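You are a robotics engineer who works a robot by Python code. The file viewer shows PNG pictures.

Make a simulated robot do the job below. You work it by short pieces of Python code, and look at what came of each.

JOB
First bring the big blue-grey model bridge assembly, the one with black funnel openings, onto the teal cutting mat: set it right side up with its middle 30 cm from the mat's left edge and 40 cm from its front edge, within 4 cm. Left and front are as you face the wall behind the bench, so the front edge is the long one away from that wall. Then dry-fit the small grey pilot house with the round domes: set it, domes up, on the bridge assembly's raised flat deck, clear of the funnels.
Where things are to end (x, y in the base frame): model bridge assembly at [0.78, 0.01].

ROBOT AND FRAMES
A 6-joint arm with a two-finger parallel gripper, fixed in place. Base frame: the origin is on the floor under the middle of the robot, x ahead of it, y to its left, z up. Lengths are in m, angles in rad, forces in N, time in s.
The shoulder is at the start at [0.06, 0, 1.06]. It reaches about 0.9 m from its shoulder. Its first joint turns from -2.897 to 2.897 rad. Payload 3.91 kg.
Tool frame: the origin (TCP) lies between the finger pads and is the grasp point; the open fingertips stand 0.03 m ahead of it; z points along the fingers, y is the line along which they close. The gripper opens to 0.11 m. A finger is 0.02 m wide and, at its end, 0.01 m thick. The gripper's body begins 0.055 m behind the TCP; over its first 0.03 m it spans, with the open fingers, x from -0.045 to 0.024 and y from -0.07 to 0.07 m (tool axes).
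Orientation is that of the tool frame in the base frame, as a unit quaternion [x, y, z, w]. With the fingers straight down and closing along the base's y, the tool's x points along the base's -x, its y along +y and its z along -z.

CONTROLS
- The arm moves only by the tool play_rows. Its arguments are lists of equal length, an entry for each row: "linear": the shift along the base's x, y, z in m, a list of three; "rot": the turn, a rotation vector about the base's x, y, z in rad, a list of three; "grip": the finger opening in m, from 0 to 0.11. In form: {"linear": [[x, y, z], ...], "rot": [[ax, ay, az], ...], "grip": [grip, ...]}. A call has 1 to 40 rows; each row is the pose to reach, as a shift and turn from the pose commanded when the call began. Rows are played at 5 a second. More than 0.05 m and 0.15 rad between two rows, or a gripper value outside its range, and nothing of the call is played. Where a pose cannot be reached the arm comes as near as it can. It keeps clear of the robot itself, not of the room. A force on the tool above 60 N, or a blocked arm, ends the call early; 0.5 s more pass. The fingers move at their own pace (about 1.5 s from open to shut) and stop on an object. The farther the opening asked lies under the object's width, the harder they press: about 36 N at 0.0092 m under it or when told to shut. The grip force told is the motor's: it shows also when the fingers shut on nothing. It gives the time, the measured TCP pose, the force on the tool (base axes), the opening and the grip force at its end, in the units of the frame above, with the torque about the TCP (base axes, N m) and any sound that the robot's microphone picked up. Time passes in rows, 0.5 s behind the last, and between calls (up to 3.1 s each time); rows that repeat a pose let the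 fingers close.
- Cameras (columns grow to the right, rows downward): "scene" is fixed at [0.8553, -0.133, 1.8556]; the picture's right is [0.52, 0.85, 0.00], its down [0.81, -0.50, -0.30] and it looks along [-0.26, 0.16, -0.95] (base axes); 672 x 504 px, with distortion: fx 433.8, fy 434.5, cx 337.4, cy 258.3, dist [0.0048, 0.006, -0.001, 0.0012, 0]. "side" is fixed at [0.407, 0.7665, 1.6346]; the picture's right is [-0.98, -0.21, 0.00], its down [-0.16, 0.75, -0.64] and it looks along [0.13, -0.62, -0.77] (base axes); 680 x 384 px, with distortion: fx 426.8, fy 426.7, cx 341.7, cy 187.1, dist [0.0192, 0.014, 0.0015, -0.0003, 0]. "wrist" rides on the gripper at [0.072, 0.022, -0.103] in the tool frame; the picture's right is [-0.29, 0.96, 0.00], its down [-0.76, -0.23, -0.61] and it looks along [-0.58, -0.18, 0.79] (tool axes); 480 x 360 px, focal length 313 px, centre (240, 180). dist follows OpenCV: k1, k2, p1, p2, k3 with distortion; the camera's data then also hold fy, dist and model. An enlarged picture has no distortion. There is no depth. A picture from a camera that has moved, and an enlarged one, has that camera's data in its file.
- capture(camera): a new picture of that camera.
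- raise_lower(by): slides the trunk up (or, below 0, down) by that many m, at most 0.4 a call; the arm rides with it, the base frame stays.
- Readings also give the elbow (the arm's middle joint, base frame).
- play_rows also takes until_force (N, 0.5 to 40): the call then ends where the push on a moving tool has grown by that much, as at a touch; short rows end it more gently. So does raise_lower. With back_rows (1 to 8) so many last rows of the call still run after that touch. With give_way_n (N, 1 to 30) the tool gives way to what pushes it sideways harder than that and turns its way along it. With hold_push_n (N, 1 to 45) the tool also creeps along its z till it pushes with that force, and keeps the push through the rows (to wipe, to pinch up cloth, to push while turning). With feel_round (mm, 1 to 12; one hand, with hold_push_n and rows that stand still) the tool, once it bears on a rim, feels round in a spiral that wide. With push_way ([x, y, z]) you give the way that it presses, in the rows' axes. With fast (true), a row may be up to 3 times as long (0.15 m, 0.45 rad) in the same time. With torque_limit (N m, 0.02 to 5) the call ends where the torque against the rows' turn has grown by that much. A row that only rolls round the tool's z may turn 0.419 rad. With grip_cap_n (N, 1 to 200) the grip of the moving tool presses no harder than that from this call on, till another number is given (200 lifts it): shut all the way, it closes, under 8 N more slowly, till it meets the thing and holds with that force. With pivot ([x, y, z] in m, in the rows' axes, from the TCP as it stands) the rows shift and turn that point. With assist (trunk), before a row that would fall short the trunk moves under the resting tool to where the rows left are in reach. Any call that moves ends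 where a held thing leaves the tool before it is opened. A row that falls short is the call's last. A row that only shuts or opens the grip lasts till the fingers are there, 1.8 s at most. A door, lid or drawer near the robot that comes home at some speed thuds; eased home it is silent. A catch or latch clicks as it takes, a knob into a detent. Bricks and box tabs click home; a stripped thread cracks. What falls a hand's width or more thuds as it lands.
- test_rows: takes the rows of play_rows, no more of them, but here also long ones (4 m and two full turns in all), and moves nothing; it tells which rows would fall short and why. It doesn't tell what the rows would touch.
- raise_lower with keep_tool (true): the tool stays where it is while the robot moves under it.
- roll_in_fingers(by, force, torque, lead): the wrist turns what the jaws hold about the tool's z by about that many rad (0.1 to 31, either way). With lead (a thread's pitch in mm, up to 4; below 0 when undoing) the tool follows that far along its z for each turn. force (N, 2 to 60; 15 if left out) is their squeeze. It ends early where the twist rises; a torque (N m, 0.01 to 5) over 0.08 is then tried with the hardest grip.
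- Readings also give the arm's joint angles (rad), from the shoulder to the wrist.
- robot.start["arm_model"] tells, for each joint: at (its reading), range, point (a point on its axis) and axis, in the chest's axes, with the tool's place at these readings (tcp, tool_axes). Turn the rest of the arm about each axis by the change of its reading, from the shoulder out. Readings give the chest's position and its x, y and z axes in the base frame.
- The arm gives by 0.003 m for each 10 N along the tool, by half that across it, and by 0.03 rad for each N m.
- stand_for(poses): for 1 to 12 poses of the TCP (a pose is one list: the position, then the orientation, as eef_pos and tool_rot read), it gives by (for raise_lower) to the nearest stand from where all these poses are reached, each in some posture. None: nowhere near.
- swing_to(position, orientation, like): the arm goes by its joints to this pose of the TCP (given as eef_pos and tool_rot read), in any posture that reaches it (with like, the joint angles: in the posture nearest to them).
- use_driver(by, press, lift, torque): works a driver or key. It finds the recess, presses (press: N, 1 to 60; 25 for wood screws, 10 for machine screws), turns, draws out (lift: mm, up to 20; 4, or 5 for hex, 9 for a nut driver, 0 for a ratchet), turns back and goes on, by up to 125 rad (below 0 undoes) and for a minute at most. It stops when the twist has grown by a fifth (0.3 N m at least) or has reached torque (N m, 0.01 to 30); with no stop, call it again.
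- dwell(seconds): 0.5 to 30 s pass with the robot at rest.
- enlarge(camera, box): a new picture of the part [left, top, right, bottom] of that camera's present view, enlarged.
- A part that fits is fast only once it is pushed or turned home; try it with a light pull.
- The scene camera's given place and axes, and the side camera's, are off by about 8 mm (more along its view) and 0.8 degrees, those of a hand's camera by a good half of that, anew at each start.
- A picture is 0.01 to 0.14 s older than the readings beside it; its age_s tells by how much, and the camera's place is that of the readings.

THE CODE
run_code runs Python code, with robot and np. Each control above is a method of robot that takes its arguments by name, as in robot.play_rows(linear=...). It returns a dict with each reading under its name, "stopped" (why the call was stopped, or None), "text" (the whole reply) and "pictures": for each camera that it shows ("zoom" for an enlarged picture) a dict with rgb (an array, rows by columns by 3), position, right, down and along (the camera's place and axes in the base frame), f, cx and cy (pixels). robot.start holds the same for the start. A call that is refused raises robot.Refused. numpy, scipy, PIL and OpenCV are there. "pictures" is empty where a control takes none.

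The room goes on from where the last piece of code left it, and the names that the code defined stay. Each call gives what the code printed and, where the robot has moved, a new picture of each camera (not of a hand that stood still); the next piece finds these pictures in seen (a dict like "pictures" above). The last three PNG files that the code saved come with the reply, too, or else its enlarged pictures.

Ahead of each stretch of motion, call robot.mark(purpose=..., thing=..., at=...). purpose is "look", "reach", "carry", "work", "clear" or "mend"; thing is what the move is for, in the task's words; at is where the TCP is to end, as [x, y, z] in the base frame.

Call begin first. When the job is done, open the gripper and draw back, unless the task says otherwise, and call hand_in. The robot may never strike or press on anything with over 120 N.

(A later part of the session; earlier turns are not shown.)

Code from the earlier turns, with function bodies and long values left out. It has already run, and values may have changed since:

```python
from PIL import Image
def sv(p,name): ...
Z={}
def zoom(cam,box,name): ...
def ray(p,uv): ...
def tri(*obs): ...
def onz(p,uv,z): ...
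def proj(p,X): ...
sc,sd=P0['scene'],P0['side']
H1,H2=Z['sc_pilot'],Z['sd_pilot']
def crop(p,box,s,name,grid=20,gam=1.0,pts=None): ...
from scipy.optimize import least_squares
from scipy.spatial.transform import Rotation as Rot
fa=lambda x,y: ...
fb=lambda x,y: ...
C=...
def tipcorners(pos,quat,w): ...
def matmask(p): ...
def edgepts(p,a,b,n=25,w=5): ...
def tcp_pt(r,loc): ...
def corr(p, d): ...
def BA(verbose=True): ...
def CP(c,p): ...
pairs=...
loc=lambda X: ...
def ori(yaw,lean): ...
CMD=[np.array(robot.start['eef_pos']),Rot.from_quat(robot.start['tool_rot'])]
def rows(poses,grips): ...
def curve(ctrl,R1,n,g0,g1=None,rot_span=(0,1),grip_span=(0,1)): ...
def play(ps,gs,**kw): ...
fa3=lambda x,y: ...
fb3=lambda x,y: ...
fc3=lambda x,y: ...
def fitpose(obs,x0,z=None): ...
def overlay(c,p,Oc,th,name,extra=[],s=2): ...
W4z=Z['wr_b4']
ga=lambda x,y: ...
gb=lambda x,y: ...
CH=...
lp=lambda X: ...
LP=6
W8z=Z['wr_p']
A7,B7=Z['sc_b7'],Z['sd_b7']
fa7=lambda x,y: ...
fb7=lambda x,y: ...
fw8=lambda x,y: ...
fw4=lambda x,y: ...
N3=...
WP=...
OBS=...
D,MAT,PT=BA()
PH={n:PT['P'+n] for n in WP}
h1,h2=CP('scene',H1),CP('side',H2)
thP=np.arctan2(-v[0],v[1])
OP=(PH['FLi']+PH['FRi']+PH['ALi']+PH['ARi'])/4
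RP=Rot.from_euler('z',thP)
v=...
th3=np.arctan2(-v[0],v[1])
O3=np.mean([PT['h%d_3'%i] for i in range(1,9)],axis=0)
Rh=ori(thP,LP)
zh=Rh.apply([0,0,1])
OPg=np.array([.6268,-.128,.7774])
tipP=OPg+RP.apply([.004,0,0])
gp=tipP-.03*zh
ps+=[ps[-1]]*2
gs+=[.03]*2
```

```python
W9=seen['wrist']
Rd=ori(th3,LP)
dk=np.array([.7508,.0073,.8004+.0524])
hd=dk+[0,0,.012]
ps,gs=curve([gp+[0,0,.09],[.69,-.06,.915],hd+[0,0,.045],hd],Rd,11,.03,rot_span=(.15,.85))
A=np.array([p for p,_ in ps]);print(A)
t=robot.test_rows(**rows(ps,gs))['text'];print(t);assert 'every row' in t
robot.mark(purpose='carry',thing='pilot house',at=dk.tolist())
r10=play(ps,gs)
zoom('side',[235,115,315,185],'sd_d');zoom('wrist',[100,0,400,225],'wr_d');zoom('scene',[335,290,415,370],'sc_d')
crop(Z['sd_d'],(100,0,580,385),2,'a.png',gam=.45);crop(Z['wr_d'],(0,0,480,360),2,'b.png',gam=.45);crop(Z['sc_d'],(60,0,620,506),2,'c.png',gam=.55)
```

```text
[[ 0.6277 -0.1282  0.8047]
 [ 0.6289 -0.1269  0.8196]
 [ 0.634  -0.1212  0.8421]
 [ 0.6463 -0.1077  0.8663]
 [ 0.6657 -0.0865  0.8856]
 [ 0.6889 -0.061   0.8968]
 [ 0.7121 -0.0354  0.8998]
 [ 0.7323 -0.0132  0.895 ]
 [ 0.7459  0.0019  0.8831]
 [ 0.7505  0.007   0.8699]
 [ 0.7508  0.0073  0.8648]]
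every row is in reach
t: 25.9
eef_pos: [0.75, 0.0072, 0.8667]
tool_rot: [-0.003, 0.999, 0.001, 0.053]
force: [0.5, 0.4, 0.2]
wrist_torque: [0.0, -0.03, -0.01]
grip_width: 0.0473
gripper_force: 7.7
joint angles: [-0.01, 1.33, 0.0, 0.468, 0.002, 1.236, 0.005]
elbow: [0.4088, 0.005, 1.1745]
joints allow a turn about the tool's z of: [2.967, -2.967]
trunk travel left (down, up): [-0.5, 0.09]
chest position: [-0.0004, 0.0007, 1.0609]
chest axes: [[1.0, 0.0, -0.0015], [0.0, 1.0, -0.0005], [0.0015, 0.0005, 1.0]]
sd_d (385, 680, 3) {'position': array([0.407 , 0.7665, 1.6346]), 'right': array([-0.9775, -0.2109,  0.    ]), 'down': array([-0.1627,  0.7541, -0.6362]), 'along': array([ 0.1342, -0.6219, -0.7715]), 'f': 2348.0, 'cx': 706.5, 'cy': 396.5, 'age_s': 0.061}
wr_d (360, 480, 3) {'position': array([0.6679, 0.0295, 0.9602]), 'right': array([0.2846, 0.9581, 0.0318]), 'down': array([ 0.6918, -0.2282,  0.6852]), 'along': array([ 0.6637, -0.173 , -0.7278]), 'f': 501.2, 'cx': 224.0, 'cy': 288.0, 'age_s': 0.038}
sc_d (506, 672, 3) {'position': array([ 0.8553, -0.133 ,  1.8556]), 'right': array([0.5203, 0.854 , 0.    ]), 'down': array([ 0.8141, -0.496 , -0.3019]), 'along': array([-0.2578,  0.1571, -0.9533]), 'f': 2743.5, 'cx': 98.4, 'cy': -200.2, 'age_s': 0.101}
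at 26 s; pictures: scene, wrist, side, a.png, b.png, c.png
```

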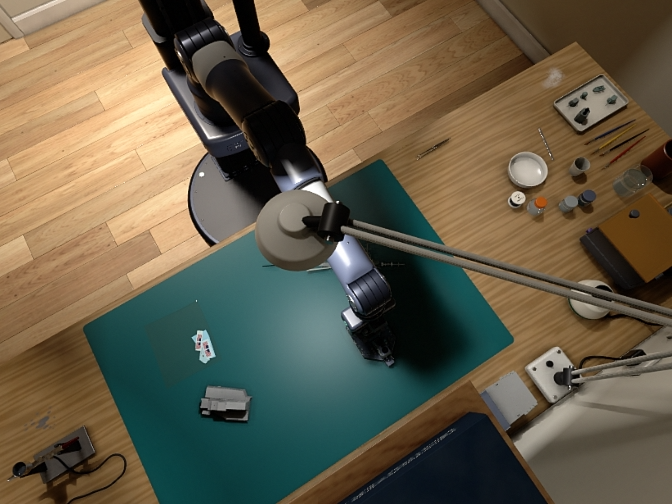

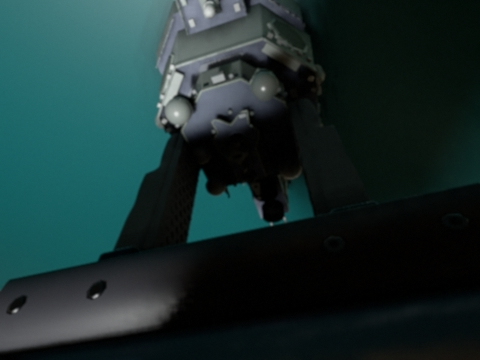

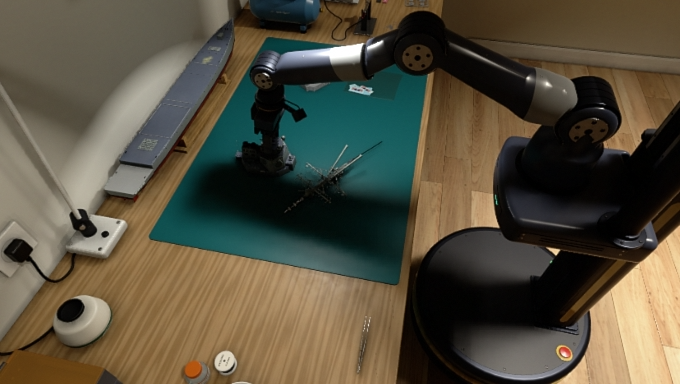

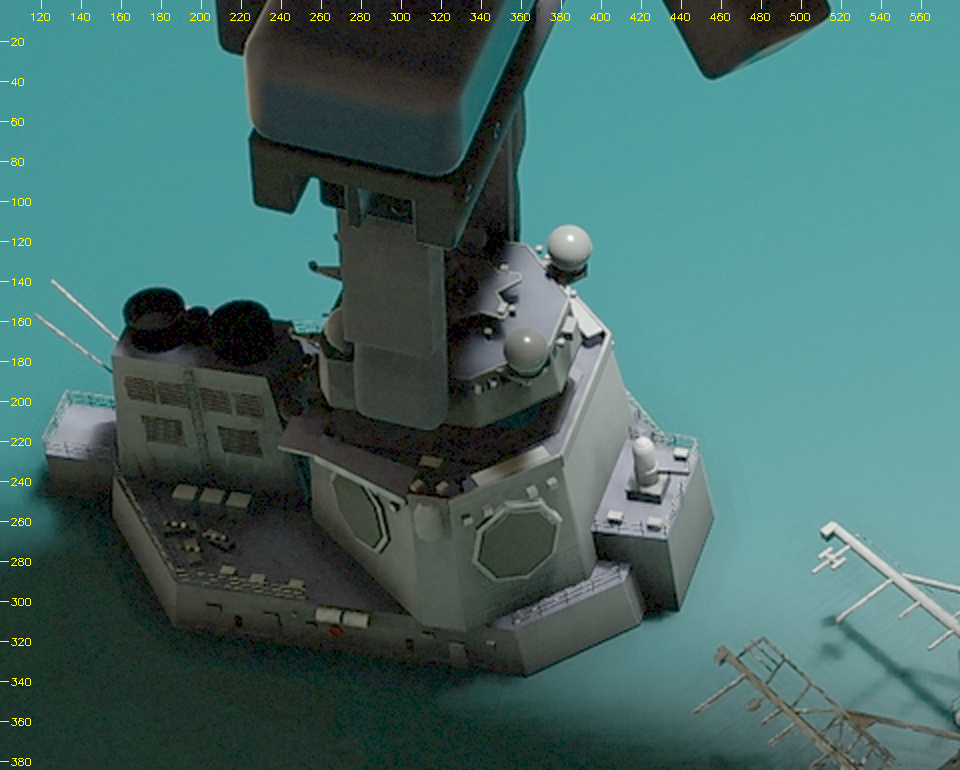

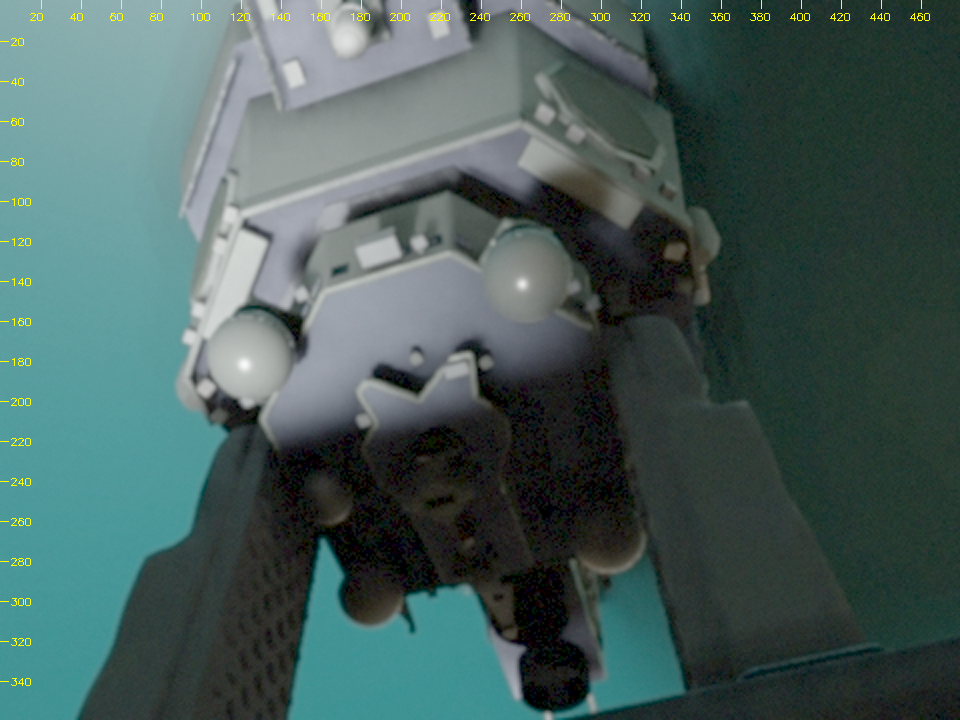

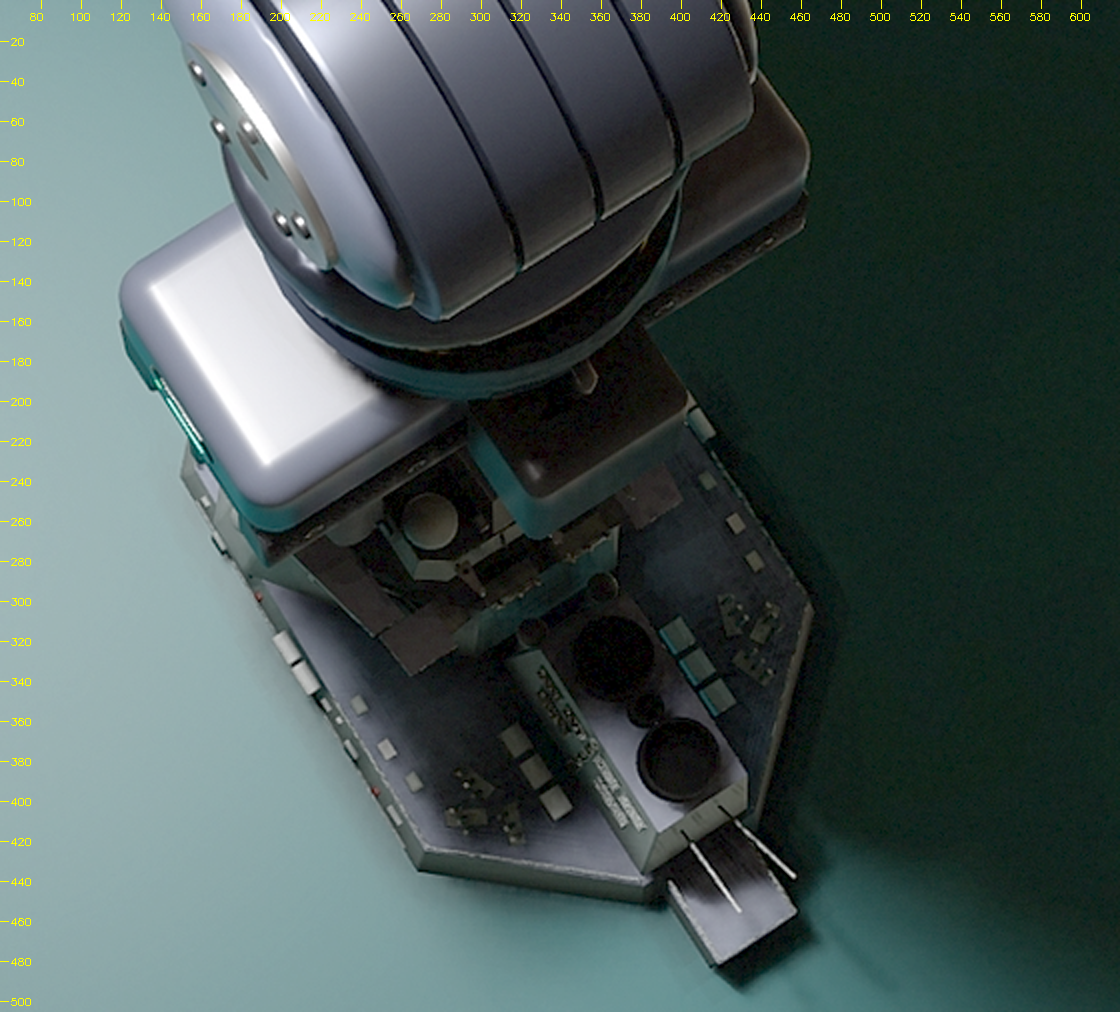

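```python
PL={n:RP.inv().apply(PH[n]-OP) for n in PH}
v=sum(PT[a]-PT[b] for a,b in pairs); thB0=np.arctan2(-v[0],v[1]); O0=np.mean([PT['h%d'%i] for i in range(1,9)],axis=0)
LOC={n:Rot.from_euler('z',-thB0).apply(PT[n]-O0) for n in C}
def fit(L,obs,x0):
    def res(x):
        R=Rot.from_euler('z',x[3]);return np.concatenate([proj(CP(c,p),x[:3]+R.apply(L[n]))-uv for n,c,p,uv in obs]+[[(x[3]-x0[3])/.02]])
    s=least_squares(res,x0,loss='soft_l1');return s.x,np.sqrt(np.mean(s.fun**2))
sa=lambda x,y:(100+x/2-.25,y/2-.25);sw=lambda x,y:(x/2-.25,y/2-.25);ss=lambda x,y:(60+x/2-.25,y/2-.25)
SD,WD,SC=Z['sd_d'],Z['wr_d'],Z['sc_d']
op=[('d1','side',SD,sa(570,247)),('d2','side',SD,sa(526,351)),('pM','side',SD,sa(314,266)),('d4','scene',SC,ss(430,521)),('pR','scene',SC,ss(482,595)),
('d1','wrist',WD,sw(251,361)),('d2','wrist',WD,sw(526,276)),('FLi','wrist',WD,sw(448,251)),('FRi','wrist',WD,sw(322,292)),('box','wrist',WD,sw(378,252)),('d4','wrist',WD,sw(371,596)),('d5','wrist',WD,sw(326,499))]
xp,e=fit(PL,op,[.75,.007,.843,0]);print('pilot',xp,e)
xw,e=fit(PL,op[5:],[.75,.007,.843,0]);print('pilot wrist',xw,e)
xs,e=fit(PL,op[:5],[.75,.007,.843,0]);print('pilot fixed',xs,e)
ob=[('wallL','wrist',WD,sw(523,124)),('wallR','wrist',WD,sw(244,214)),('cb3','wrist',WD,sw(293,73)),('fAL','wrist',WD,sw(606,679)),('fAR','wrist',WD,sw(517,698))]
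for n,c,p,uv in ob: print(n,uv,proj(CP(c,p),O3+Rot.from_euler('z',th3).apply(LOC[n])))
xb,e=fit(LOC,ob,np.r_[O3,th3]);print('deck wrist',xb,e,'deck fixed',O3)
```

```text
pilot [ 0.7511  0.0076  0.8431 -0.0049] 1.3009870218905608
pilot wrist [0.7515 0.0078 0.8426 0.0047] 0.7444462342877711
pilot fixed [0.7506 0.0068 0.8425 0.004 ] 0.6766832622996094
wallL (261.25, 61.75) [256.2895  58.0911]
wallR (121.75, 106.75) [113.4447 106.1962]
cb3 (146.25, 36.25) [140.3012  34.32  ]
fAL (302.75, 339.25) [299.8346 336.501 ]
fAR (258.25, 348.75) [256.2312 348.3257]
deck wrist [ 0.7527  0.0077  0.8146 -0.0022] 0.9902432737423854 deck fixed [0.7514 0.0064 0.815 ]
at 26 s; pictures: none, as the robot has not moved
```

```python
s=CMD[0].copy()
ps=[(np.array([s[0]+.0006*min(1,(i+1)/2),s[1],s[2]-d]),Rd) for i,d in enumerate(np.arange(.003,.0181,.003))]
robot.mark(purpose='carry',thing='pilot house',at=[.7514,.0073,.8527])
r11=play(ps,[.03]*len(ps),until_force=2)
zoom('side',[235,115,315,185],'sd_e');zoom('wrist',[100,0,400,225],'wr_e')
crop(Z['sd_e'],(100,0,580,385),2,'a.png',gam=.45);crop(Z['wr_e'],(0,0,480,360),2,'b.png',gam=.45)
```

```text
t: 27.6
eef_pos: [0.7502, 0.009, 0.8536]
tool_rot: [-0.002, 0.998, 0.001, 0.055]
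force: [0.1, -0.7, 0.4]
wrist_torque: [0.0, 0.03, 0.0]
grip_width: 0.0473
gripper_force: 8.1
joint angles: [-0.012, 1.349, 0.0, 0.466, 0.002, 1.218, 0.007]
elbow: [0.4061, 0.0043, 1.1691]
joints allow a turn about the tool's z of: [2.967, -2.967]
trunk travel left (down, up): [-0.5, 0.09]
chest position: [-0.0004, 0.0007, 1.0609]
chest axes: [[1.0, 0.0, -0.0015], [0.0, 1.0, -0.0005], [0.0015, 0.0005, 1.0]]
stopped in row 6: the force on the tool changed by as much as was asked; the commanded pose now lies on the row's line, as far along as the tool got
sd_e (385, 680, 3) {'position': array([0.407 , 0.7665, 1.6346]), 'right': array([-0.9775, -0.2109,  0.    ]), 'down': array([-0.1627,  0.7541, -0.6362]), 'along': array([ 0.1342, -0.6219, -0.7715]), 'f': 2348.0, 'cx': 706.5, 'cy': 396.5, 'age_s': 0.046}
wr_e (360, 480, 3) {'position': array([0.6687, 0.0289, 0.9488]), 'right': array([0.2852, 0.9579, 0.0325]), 'down': array([ 0.6906, -0.2289,  0.686 ]), 'along': array([ 0.6647, -0.1732, -0.7268]), 'f': 501.2, 'cx': 224.0, 'cy': 288.0, 'age_s': 0.022}
at 28 s; pictures: scene, wrist, side, wr_e.png, a.png, b.png
```

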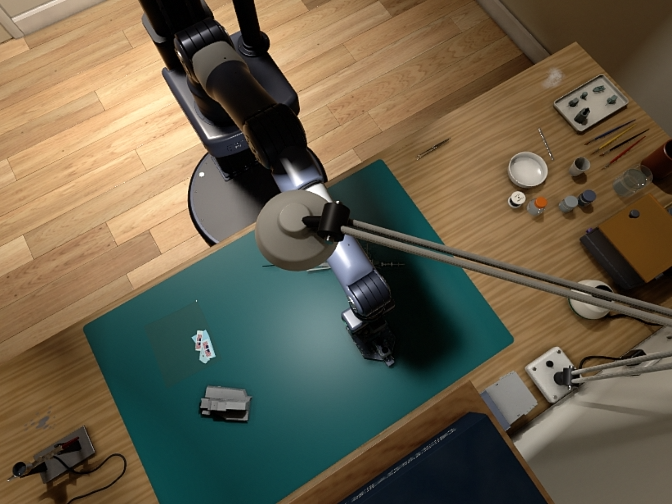

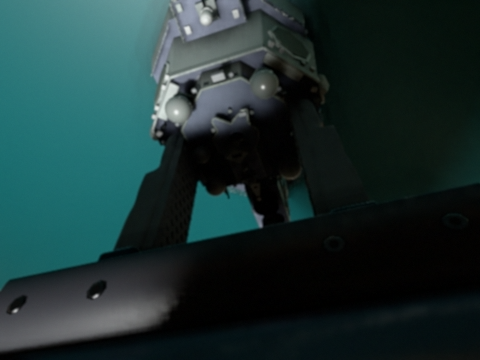

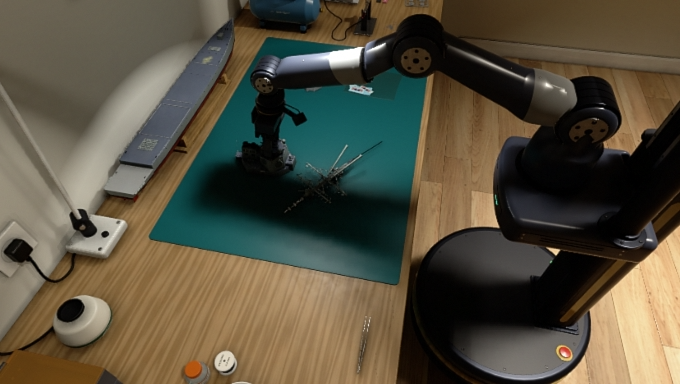

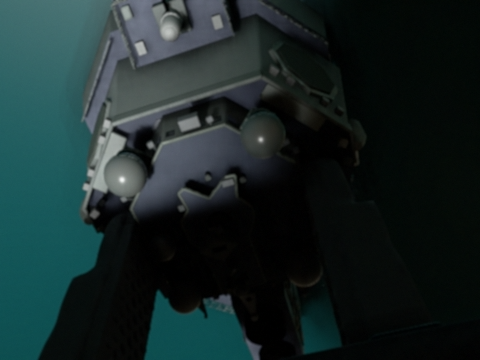

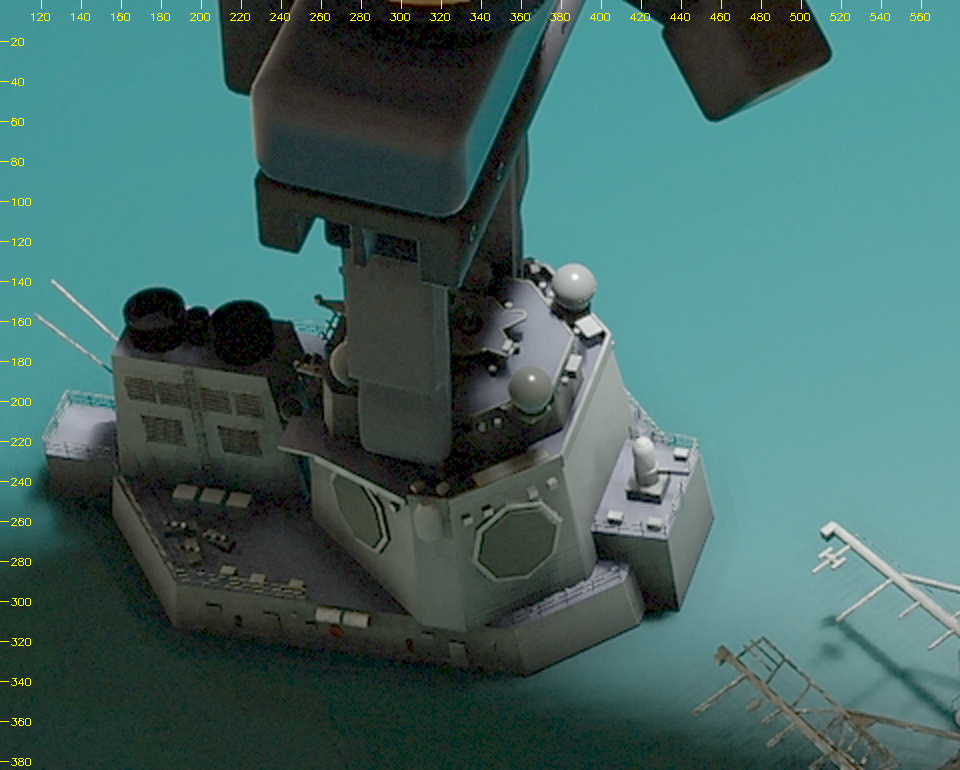

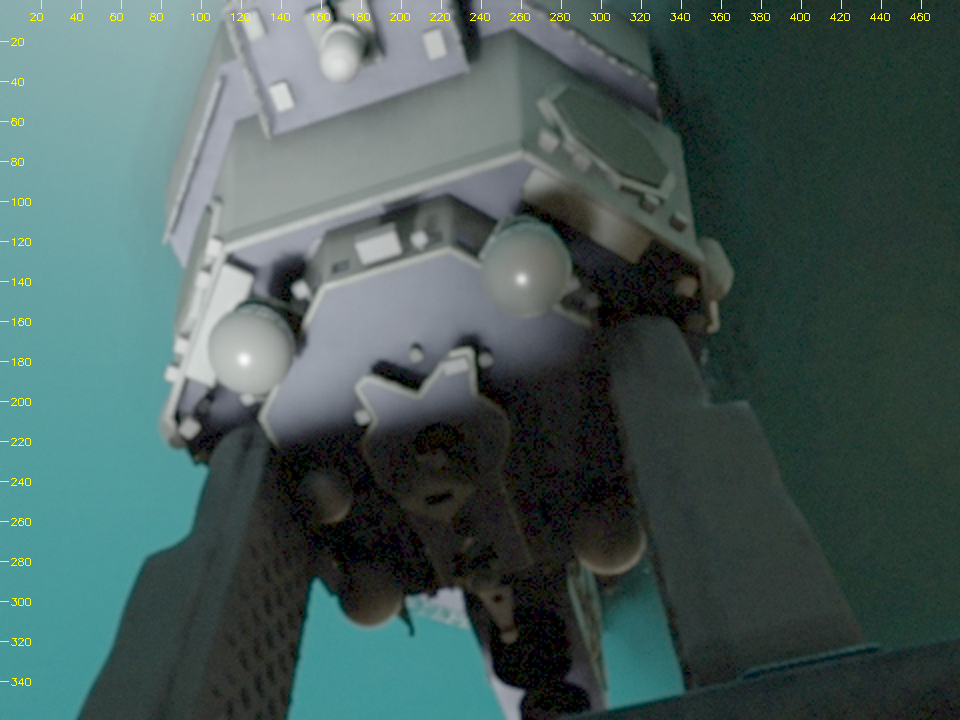

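```python
def fit6(L,obs,x0):
    def res(x):
        R=Rot.from_euler('xyz',x[3:]);return np.concatenate([proj(CP(c,p),x[:3]+R.apply(L[n]))-uv for n,c,p,uv in obs])
    s=least_squares(res,np.r_[x0[:3],0,0,x0[3]],loss='soft_l1');return s.x[:3],np.degrees(s.x[3:]),np.sqrt(np.mean(s.fun**2))
WE,SE=Z['wr_e'],Z['sd_e'];WG=Z['wr_p3']
og=[(n,'wrist',WG,sw(*uv)) for n,uv in {'d1':(216,261),'d2':(534,169),'d3':(628,471),'d4':(353,540),'d5':(305,429),'FLi':(447,144),'FRi':(302,188),'box':(363,141),'pM':(513,580),'pL':(628,527),'top':(434,433)}.items()]
print('grasp',fit6(PL,og,[.627,-.128,.777,thP]))
oe=[(n,'wrist',WE,sw(*uv)) for n,uv in {'d1':(251,357),'d2':(525,272),'d3':(609,538),'d4':(371,596),'d5':(326,497),'FLi':(447,247),'FRi':(321,289),'box':(378,247),'pM':(509,635),'top':(439,499),'FRo':(262,418)}.items()]
print('now',fit6(PL,oe,[.751,.007,.829,0]))
print('now+side',fit6(PL,oe+[('d1','side',SE,sa(574,286)),('d2','side',SE,sa(530,389)),('pM','side',SE,sa(319,300))],[.751,.007,.829,0]))
ob=[('wallL','wrist',WE,sw(523,155)),('wallR','wrist',WE,sw(222,248)),('cb3','wrist',WE,sw(281,96)),('ciws','wrist',WE,sw(339,68))]
print('deck',fit(LOC,ob,np.r_[O3,th3]))
```

```text
grasp (array([ 0.626 , -0.1299,  0.7767]), array([ -0.148 ,  -0.0749, -17.2604]), np.float64(0.7084505578274813))
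now (array([0.7523, 0.0072, 0.8314]), array([ 0.2694, -1.4664,  0.14  ]), np.float64(0.8233413516637))
now+side (array([0.7522, 0.0072, 0.8313]), array([-0.0203, -1.6092,  0.1276]), np.float64(1.2725745055857056))
deck (array([ 0.7539,  0.0053,  0.8125, -0.0133]), np.float64(0.709074428912172))
at 28 s; pictures: none, as the robot has not moved
```

```python
q=robot.capture(camera='wrist');print({k:v for k,v in q.items() if k not in('pictures',)})
def avgzoom(cam,box,n=8):
    ps=[robot.enlarge(camera=cam,box=box)['pictures']['zoom'] for _ in range(n)]
    p=dict(ps[0]);p['rgb']=np.mean([x['rgb'] for x in ps],axis=0);return p
SJ=avgzoom('side',[250,135,294,165]);CJ=avgzoom('scene',[352,315,396,350])
R3=Rot.from_euler('z',th3)
octo=[O3+R3.apply(LOC[n]) for n in('dFLi','dFLo','dALo','dARi','dARo','dFRo','dFRi')]
crop(SJ,(0,0,680,385),2,'a.png',grid=0,gam=.4,pts=[proj(CP('side',SJ),v) for v in octo])
crop(CJ,(0,0,672,506),2,'b.png',grid=0,gam=.4,pts=[proj(CP('scene',CJ),v) for v in octo])
```

```text
{'stopped': None, 'text': 'taken', 'taken': ''}
at 28 s; pictures: a.png, b.png
```

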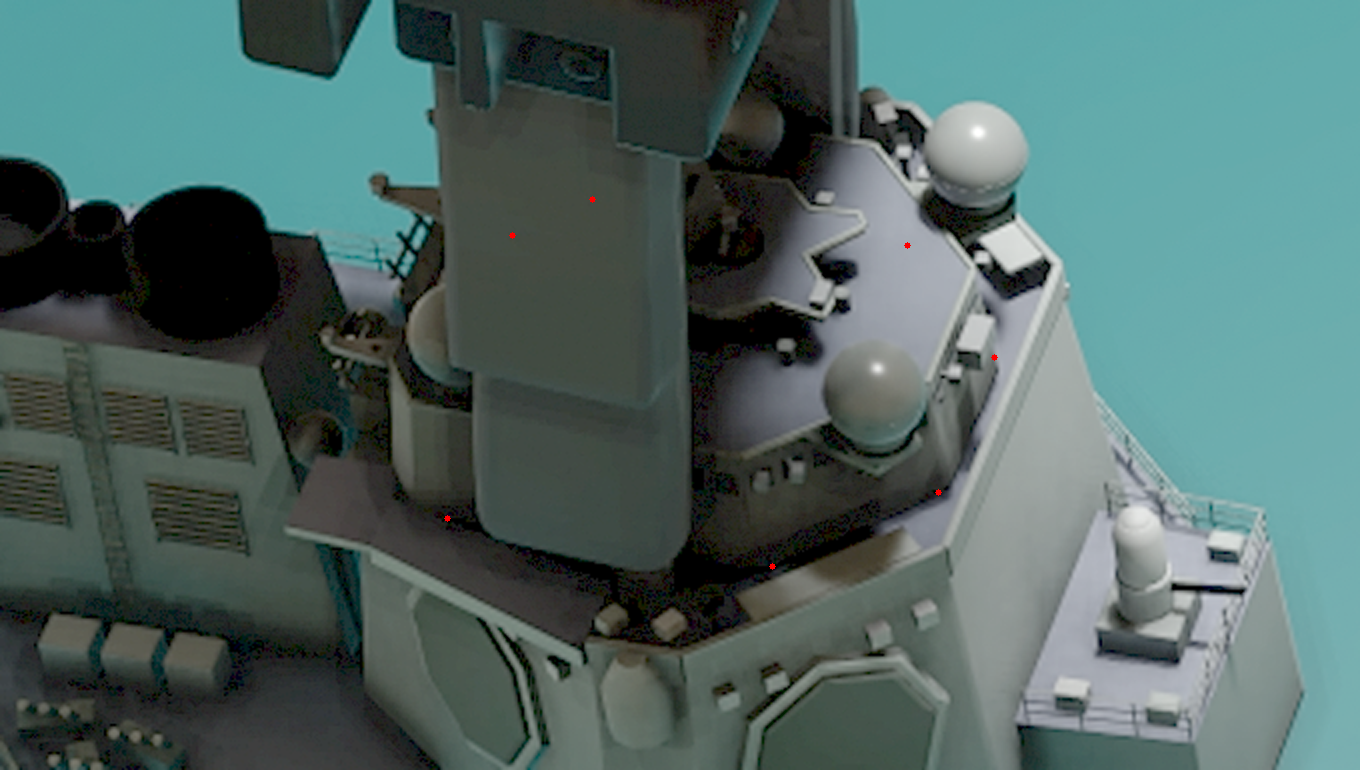

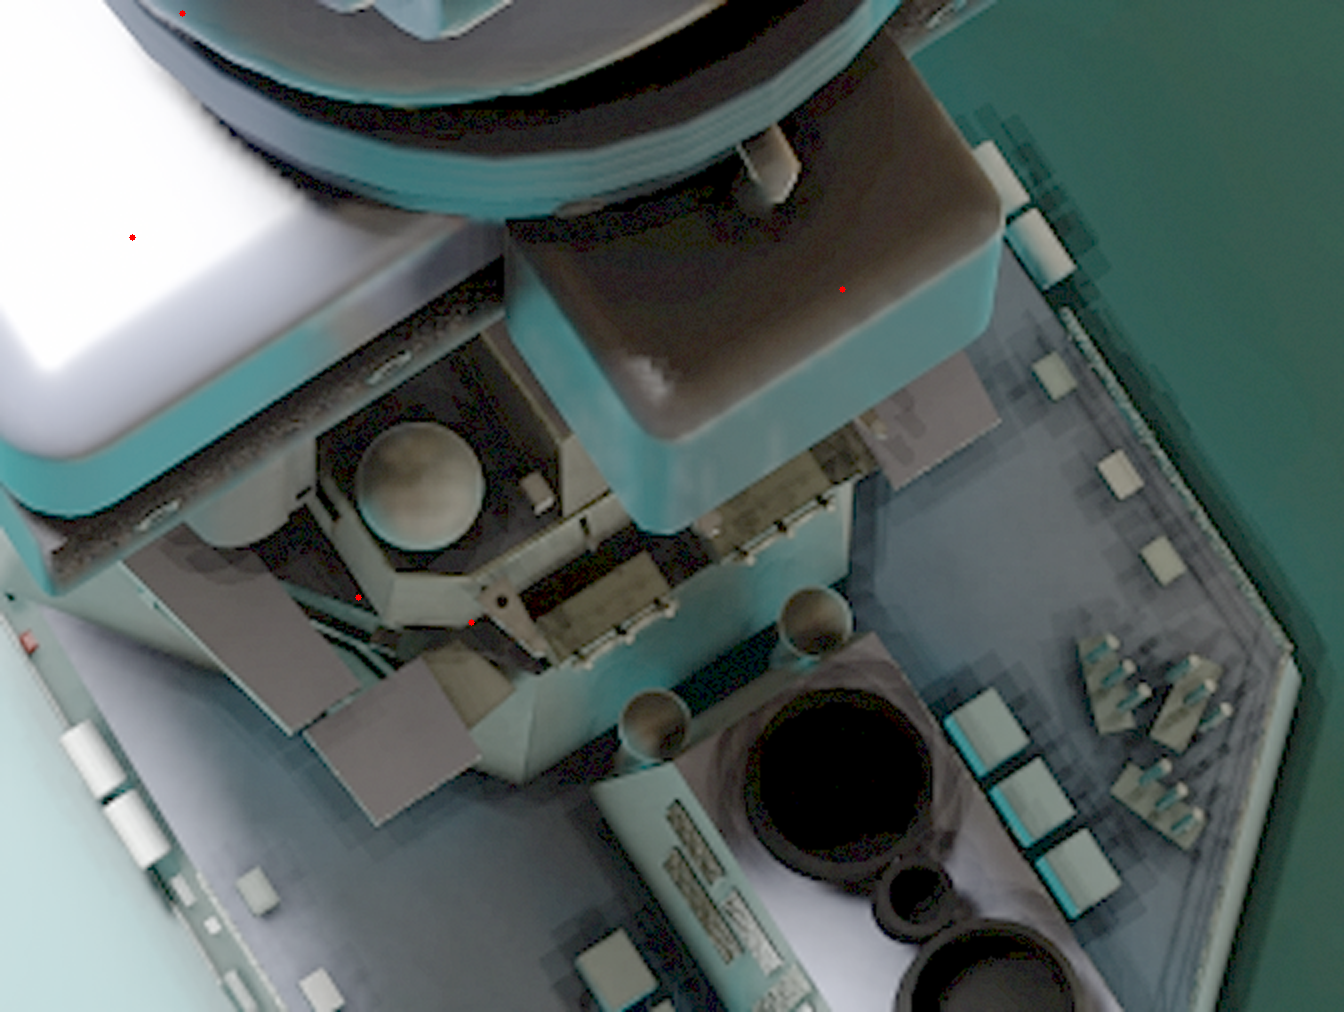

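```python
CMD[0]=np.array([.7514,.0073,.854]);CMD[1]=Rd
end=np.array([.60,.08,.93])
s=CMD[0].copy()
ps,gs=curve([s+[-.004,0,.06],s+[-.01,0,.085],end+[.08,-.04,.005],end],Rd,11,.07,.09,grip_span=(.3,.9))
ps=[(s,Rd)]+ps;gs=[.07]+gs
print(np.array([p for p,_ in ps]))
robot.mark(purpose='clear',thing='pilot house',at=end.tolist())
r12=play(ps,gs)
SF=avgzoom('side',[228,125,304,185],3);CF=avgzoom('scene',[330,295,420,375],3)
crop(SF,(60,0,620,385),2,'a.png',grid=20,gam=.6);crop(CF,(100,0,560,506),2,'b.png',grid=20,gam=.7)
```

```text
[[0.7514 0.0073 0.854 ]
 [0.7511 0.0073 0.8584]
 [0.75   0.0074 0.8714]
 [0.7467 0.0081 0.8916]
 [0.7356 0.0124 0.9147]
 [0.7118 0.0237 0.9284]
 [0.6841 0.0375 0.9325]
 [0.6573 0.0511 0.9329]
 [0.6339 0.063  0.932 ]
 [0.6156 0.0722 0.931 ]
 [0.604  0.078  0.9302]
 [0.6    0.08   0.93  ]]
t: 31.3
eef_pos: [0.5996, 0.0798, 0.9305]
tool_rot: [-0.002, 0.998, 0.0, 0.055]
force: [0.8, 0.0, -0.5]
wrist_torque: [-0.01, -0.01, -0.03]
grip_width: 0.0909
gripper_force: 0.0
joint angles: [-0.152, 0.826, 0.0, 1.269, -0.019, 0.939, 0.159]
elbow: [0.3038, 0.0383, 1.3289]
joints allow a turn about the tool's z of: [2.793, -3.142]
trunk travel left (down, up): [-0.5, 0.09]
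chest position: [-0.0009, 0.0009, 1.0609]
chest axes: [[1.0, 0.0, -0.001], [0.0, 1.0, -0.0007], [0.001, 0.0007, 1.0]]
at 31 s; pictures: scene, wrist, side, a.png, b.png
```

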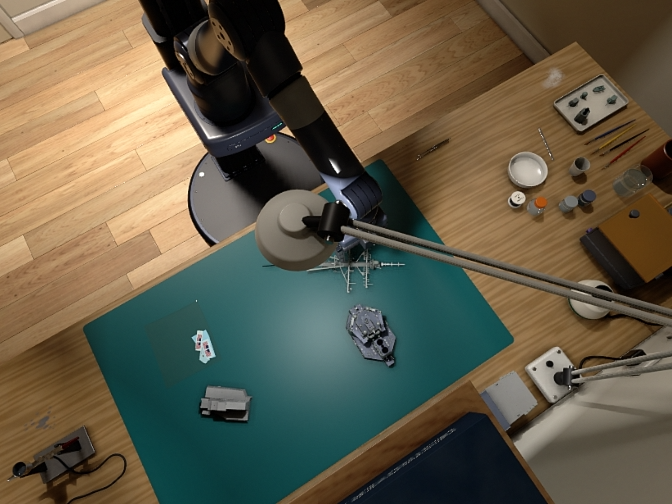

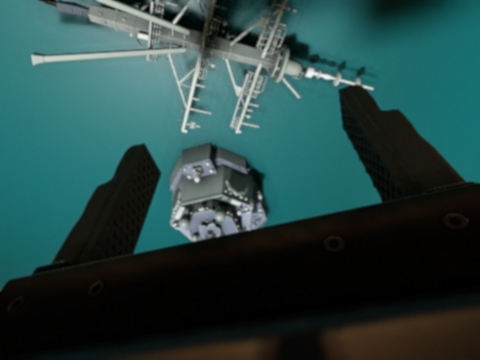

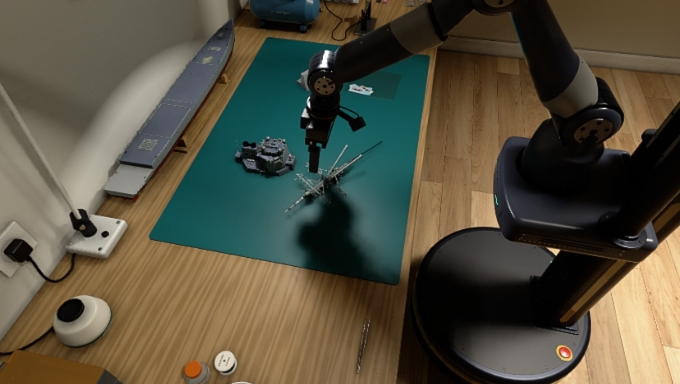

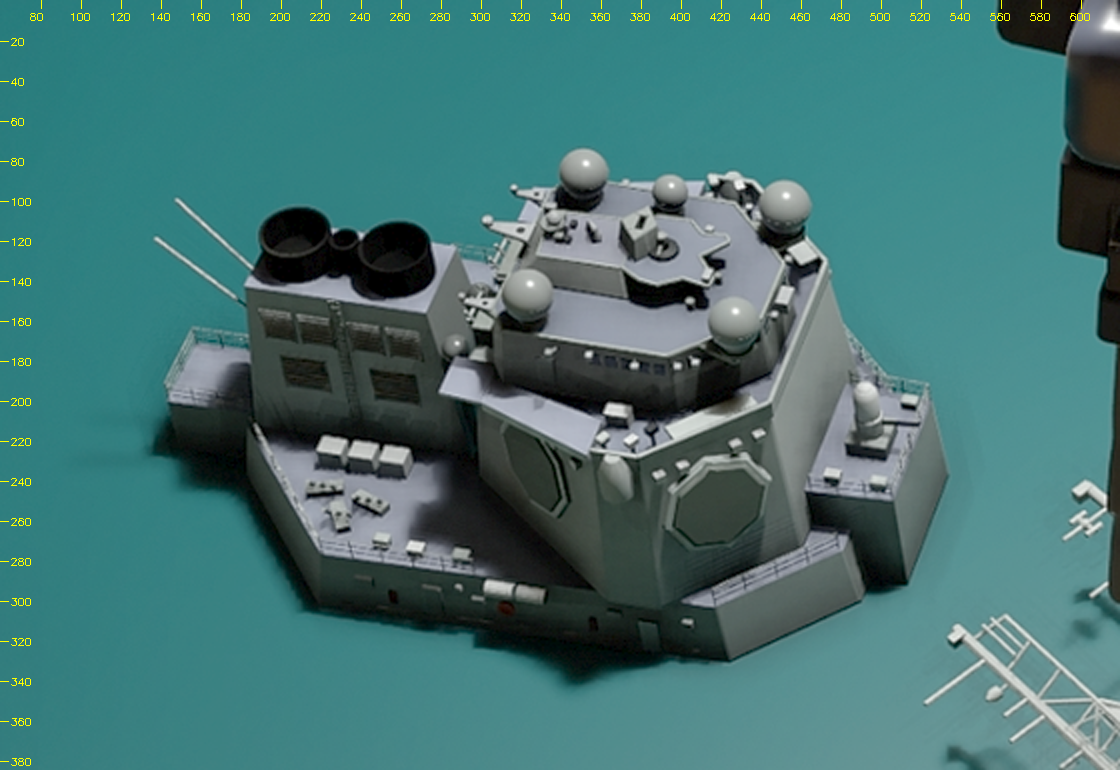

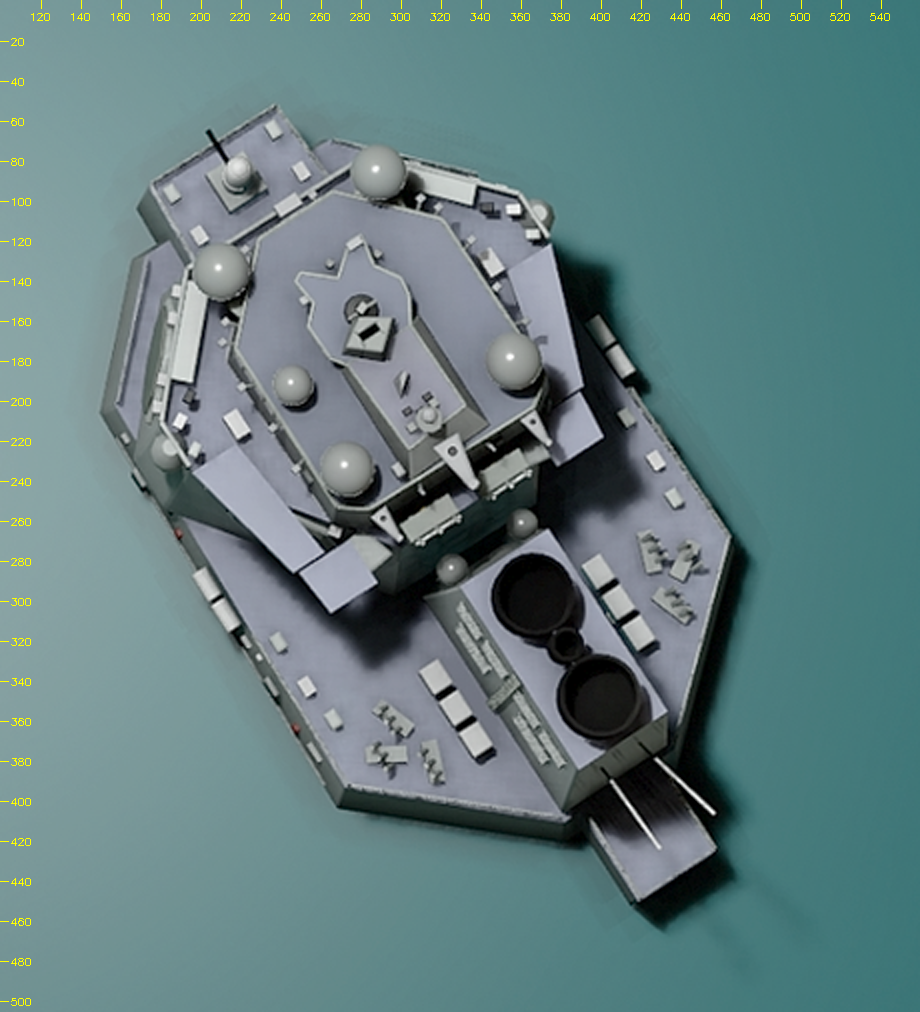

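```python
fs=lambda x,y:(60+x/2-.25,y/2-.25);fc=lambda x,y:(100+x/2-.25,y/2-.25)
op=[]
for n,(a,b) in {'d1':((221,271),(785,205)),'d2':((379,173),(734,321)),'d3':((513,361),(527,293)),'d4':((347,469),(583,173)),'d5':((293,385),(670,191)),'box':((289,205),(786,296)),'pM':((475,486),(487,220)),'pR':((400,539),(514,188)),'top':((370,331),(642,219))}.items():
    op+=[(n,'scene',CF,fc(*a)),(n,'side',SF,fs(*b))]
print('pilot',fit6(PL,op,[.751,.007,.829,0]))
ob=[]
for n,(a,b) in {'antL':((715,813),(155,238)),'antR':((659,848),(177,200)),'db1':((656,461),(415,546)),'db2':((674,497),(382,540)),'wL1':((603,438),(440,391)),'cb1':((274,130),(878,481)),'cb2':((172,194),(910,400))}.items():
    ob+=[(n,'scene',CF,fc(*a)),(n,'side',SF,fs(*b))]
x,ang,e=fit6(LOC,ob,np.r_[O3,th3]);print('bridge',x,ang,e)
mid=x[:2]+[.029,0];ex=np.array([np.cos(MAT[2]),np.sin(MAT[2])]);w=mid-MAT[:2];print('middle',mid,'from front',w@ex,'from left',-(w@[-ex[1],ex[0]]))
now=robot.capture(camera='scene')['pictures']['scene']['rgb'];now2=robot.capture(camera='side')['pictures']['side']['rgb']
d1=np.abs(now.astype(int)-sc['rgb'].astype(int)).max(2);d2=np.abs(now2.astype(int)-sd['rgb'].astype(int)).max(2)
Image.fromarray(np.clip(np.vstack([d1,d2[:,:672]])*3,0,255).astype(np.uint8)).save('a.png')
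```

```text
pilot (array([0.7511, 0.0069, 0.8307]), array([ 1.2219, -1.1875,  0.0378]), np.float64(0.4914046061210524))
bridge [0.7515 0.0065 0.8145] [ 0.3504 -0.0447  0.3888] 0.6755899883365315
middle [0.7805 0.0065] from front 0.40959933048448866 from left 0.29893583900820037
at 31 s; pictures: a.png
```

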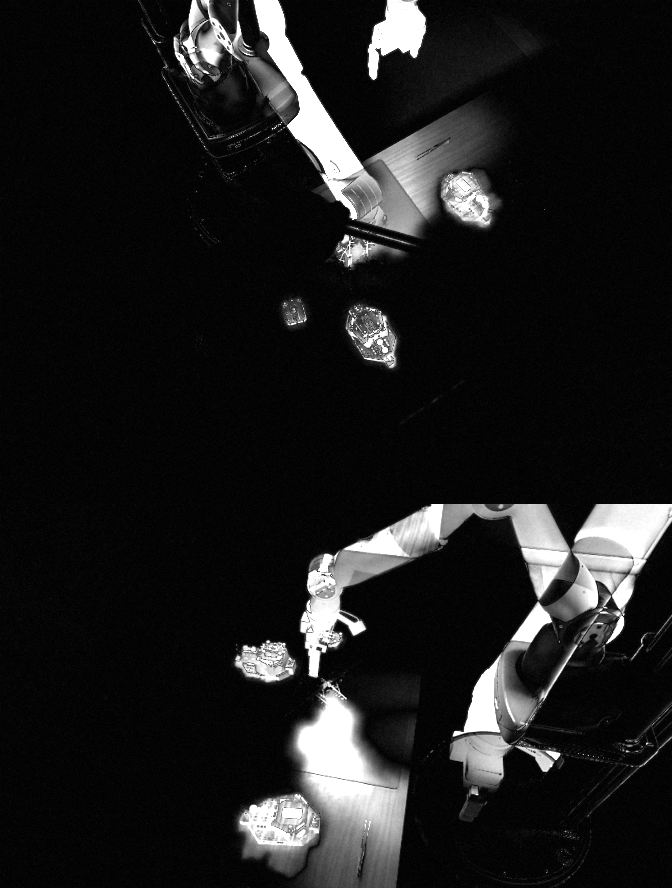

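Request:
hand_in()

```text
Handed in.
```

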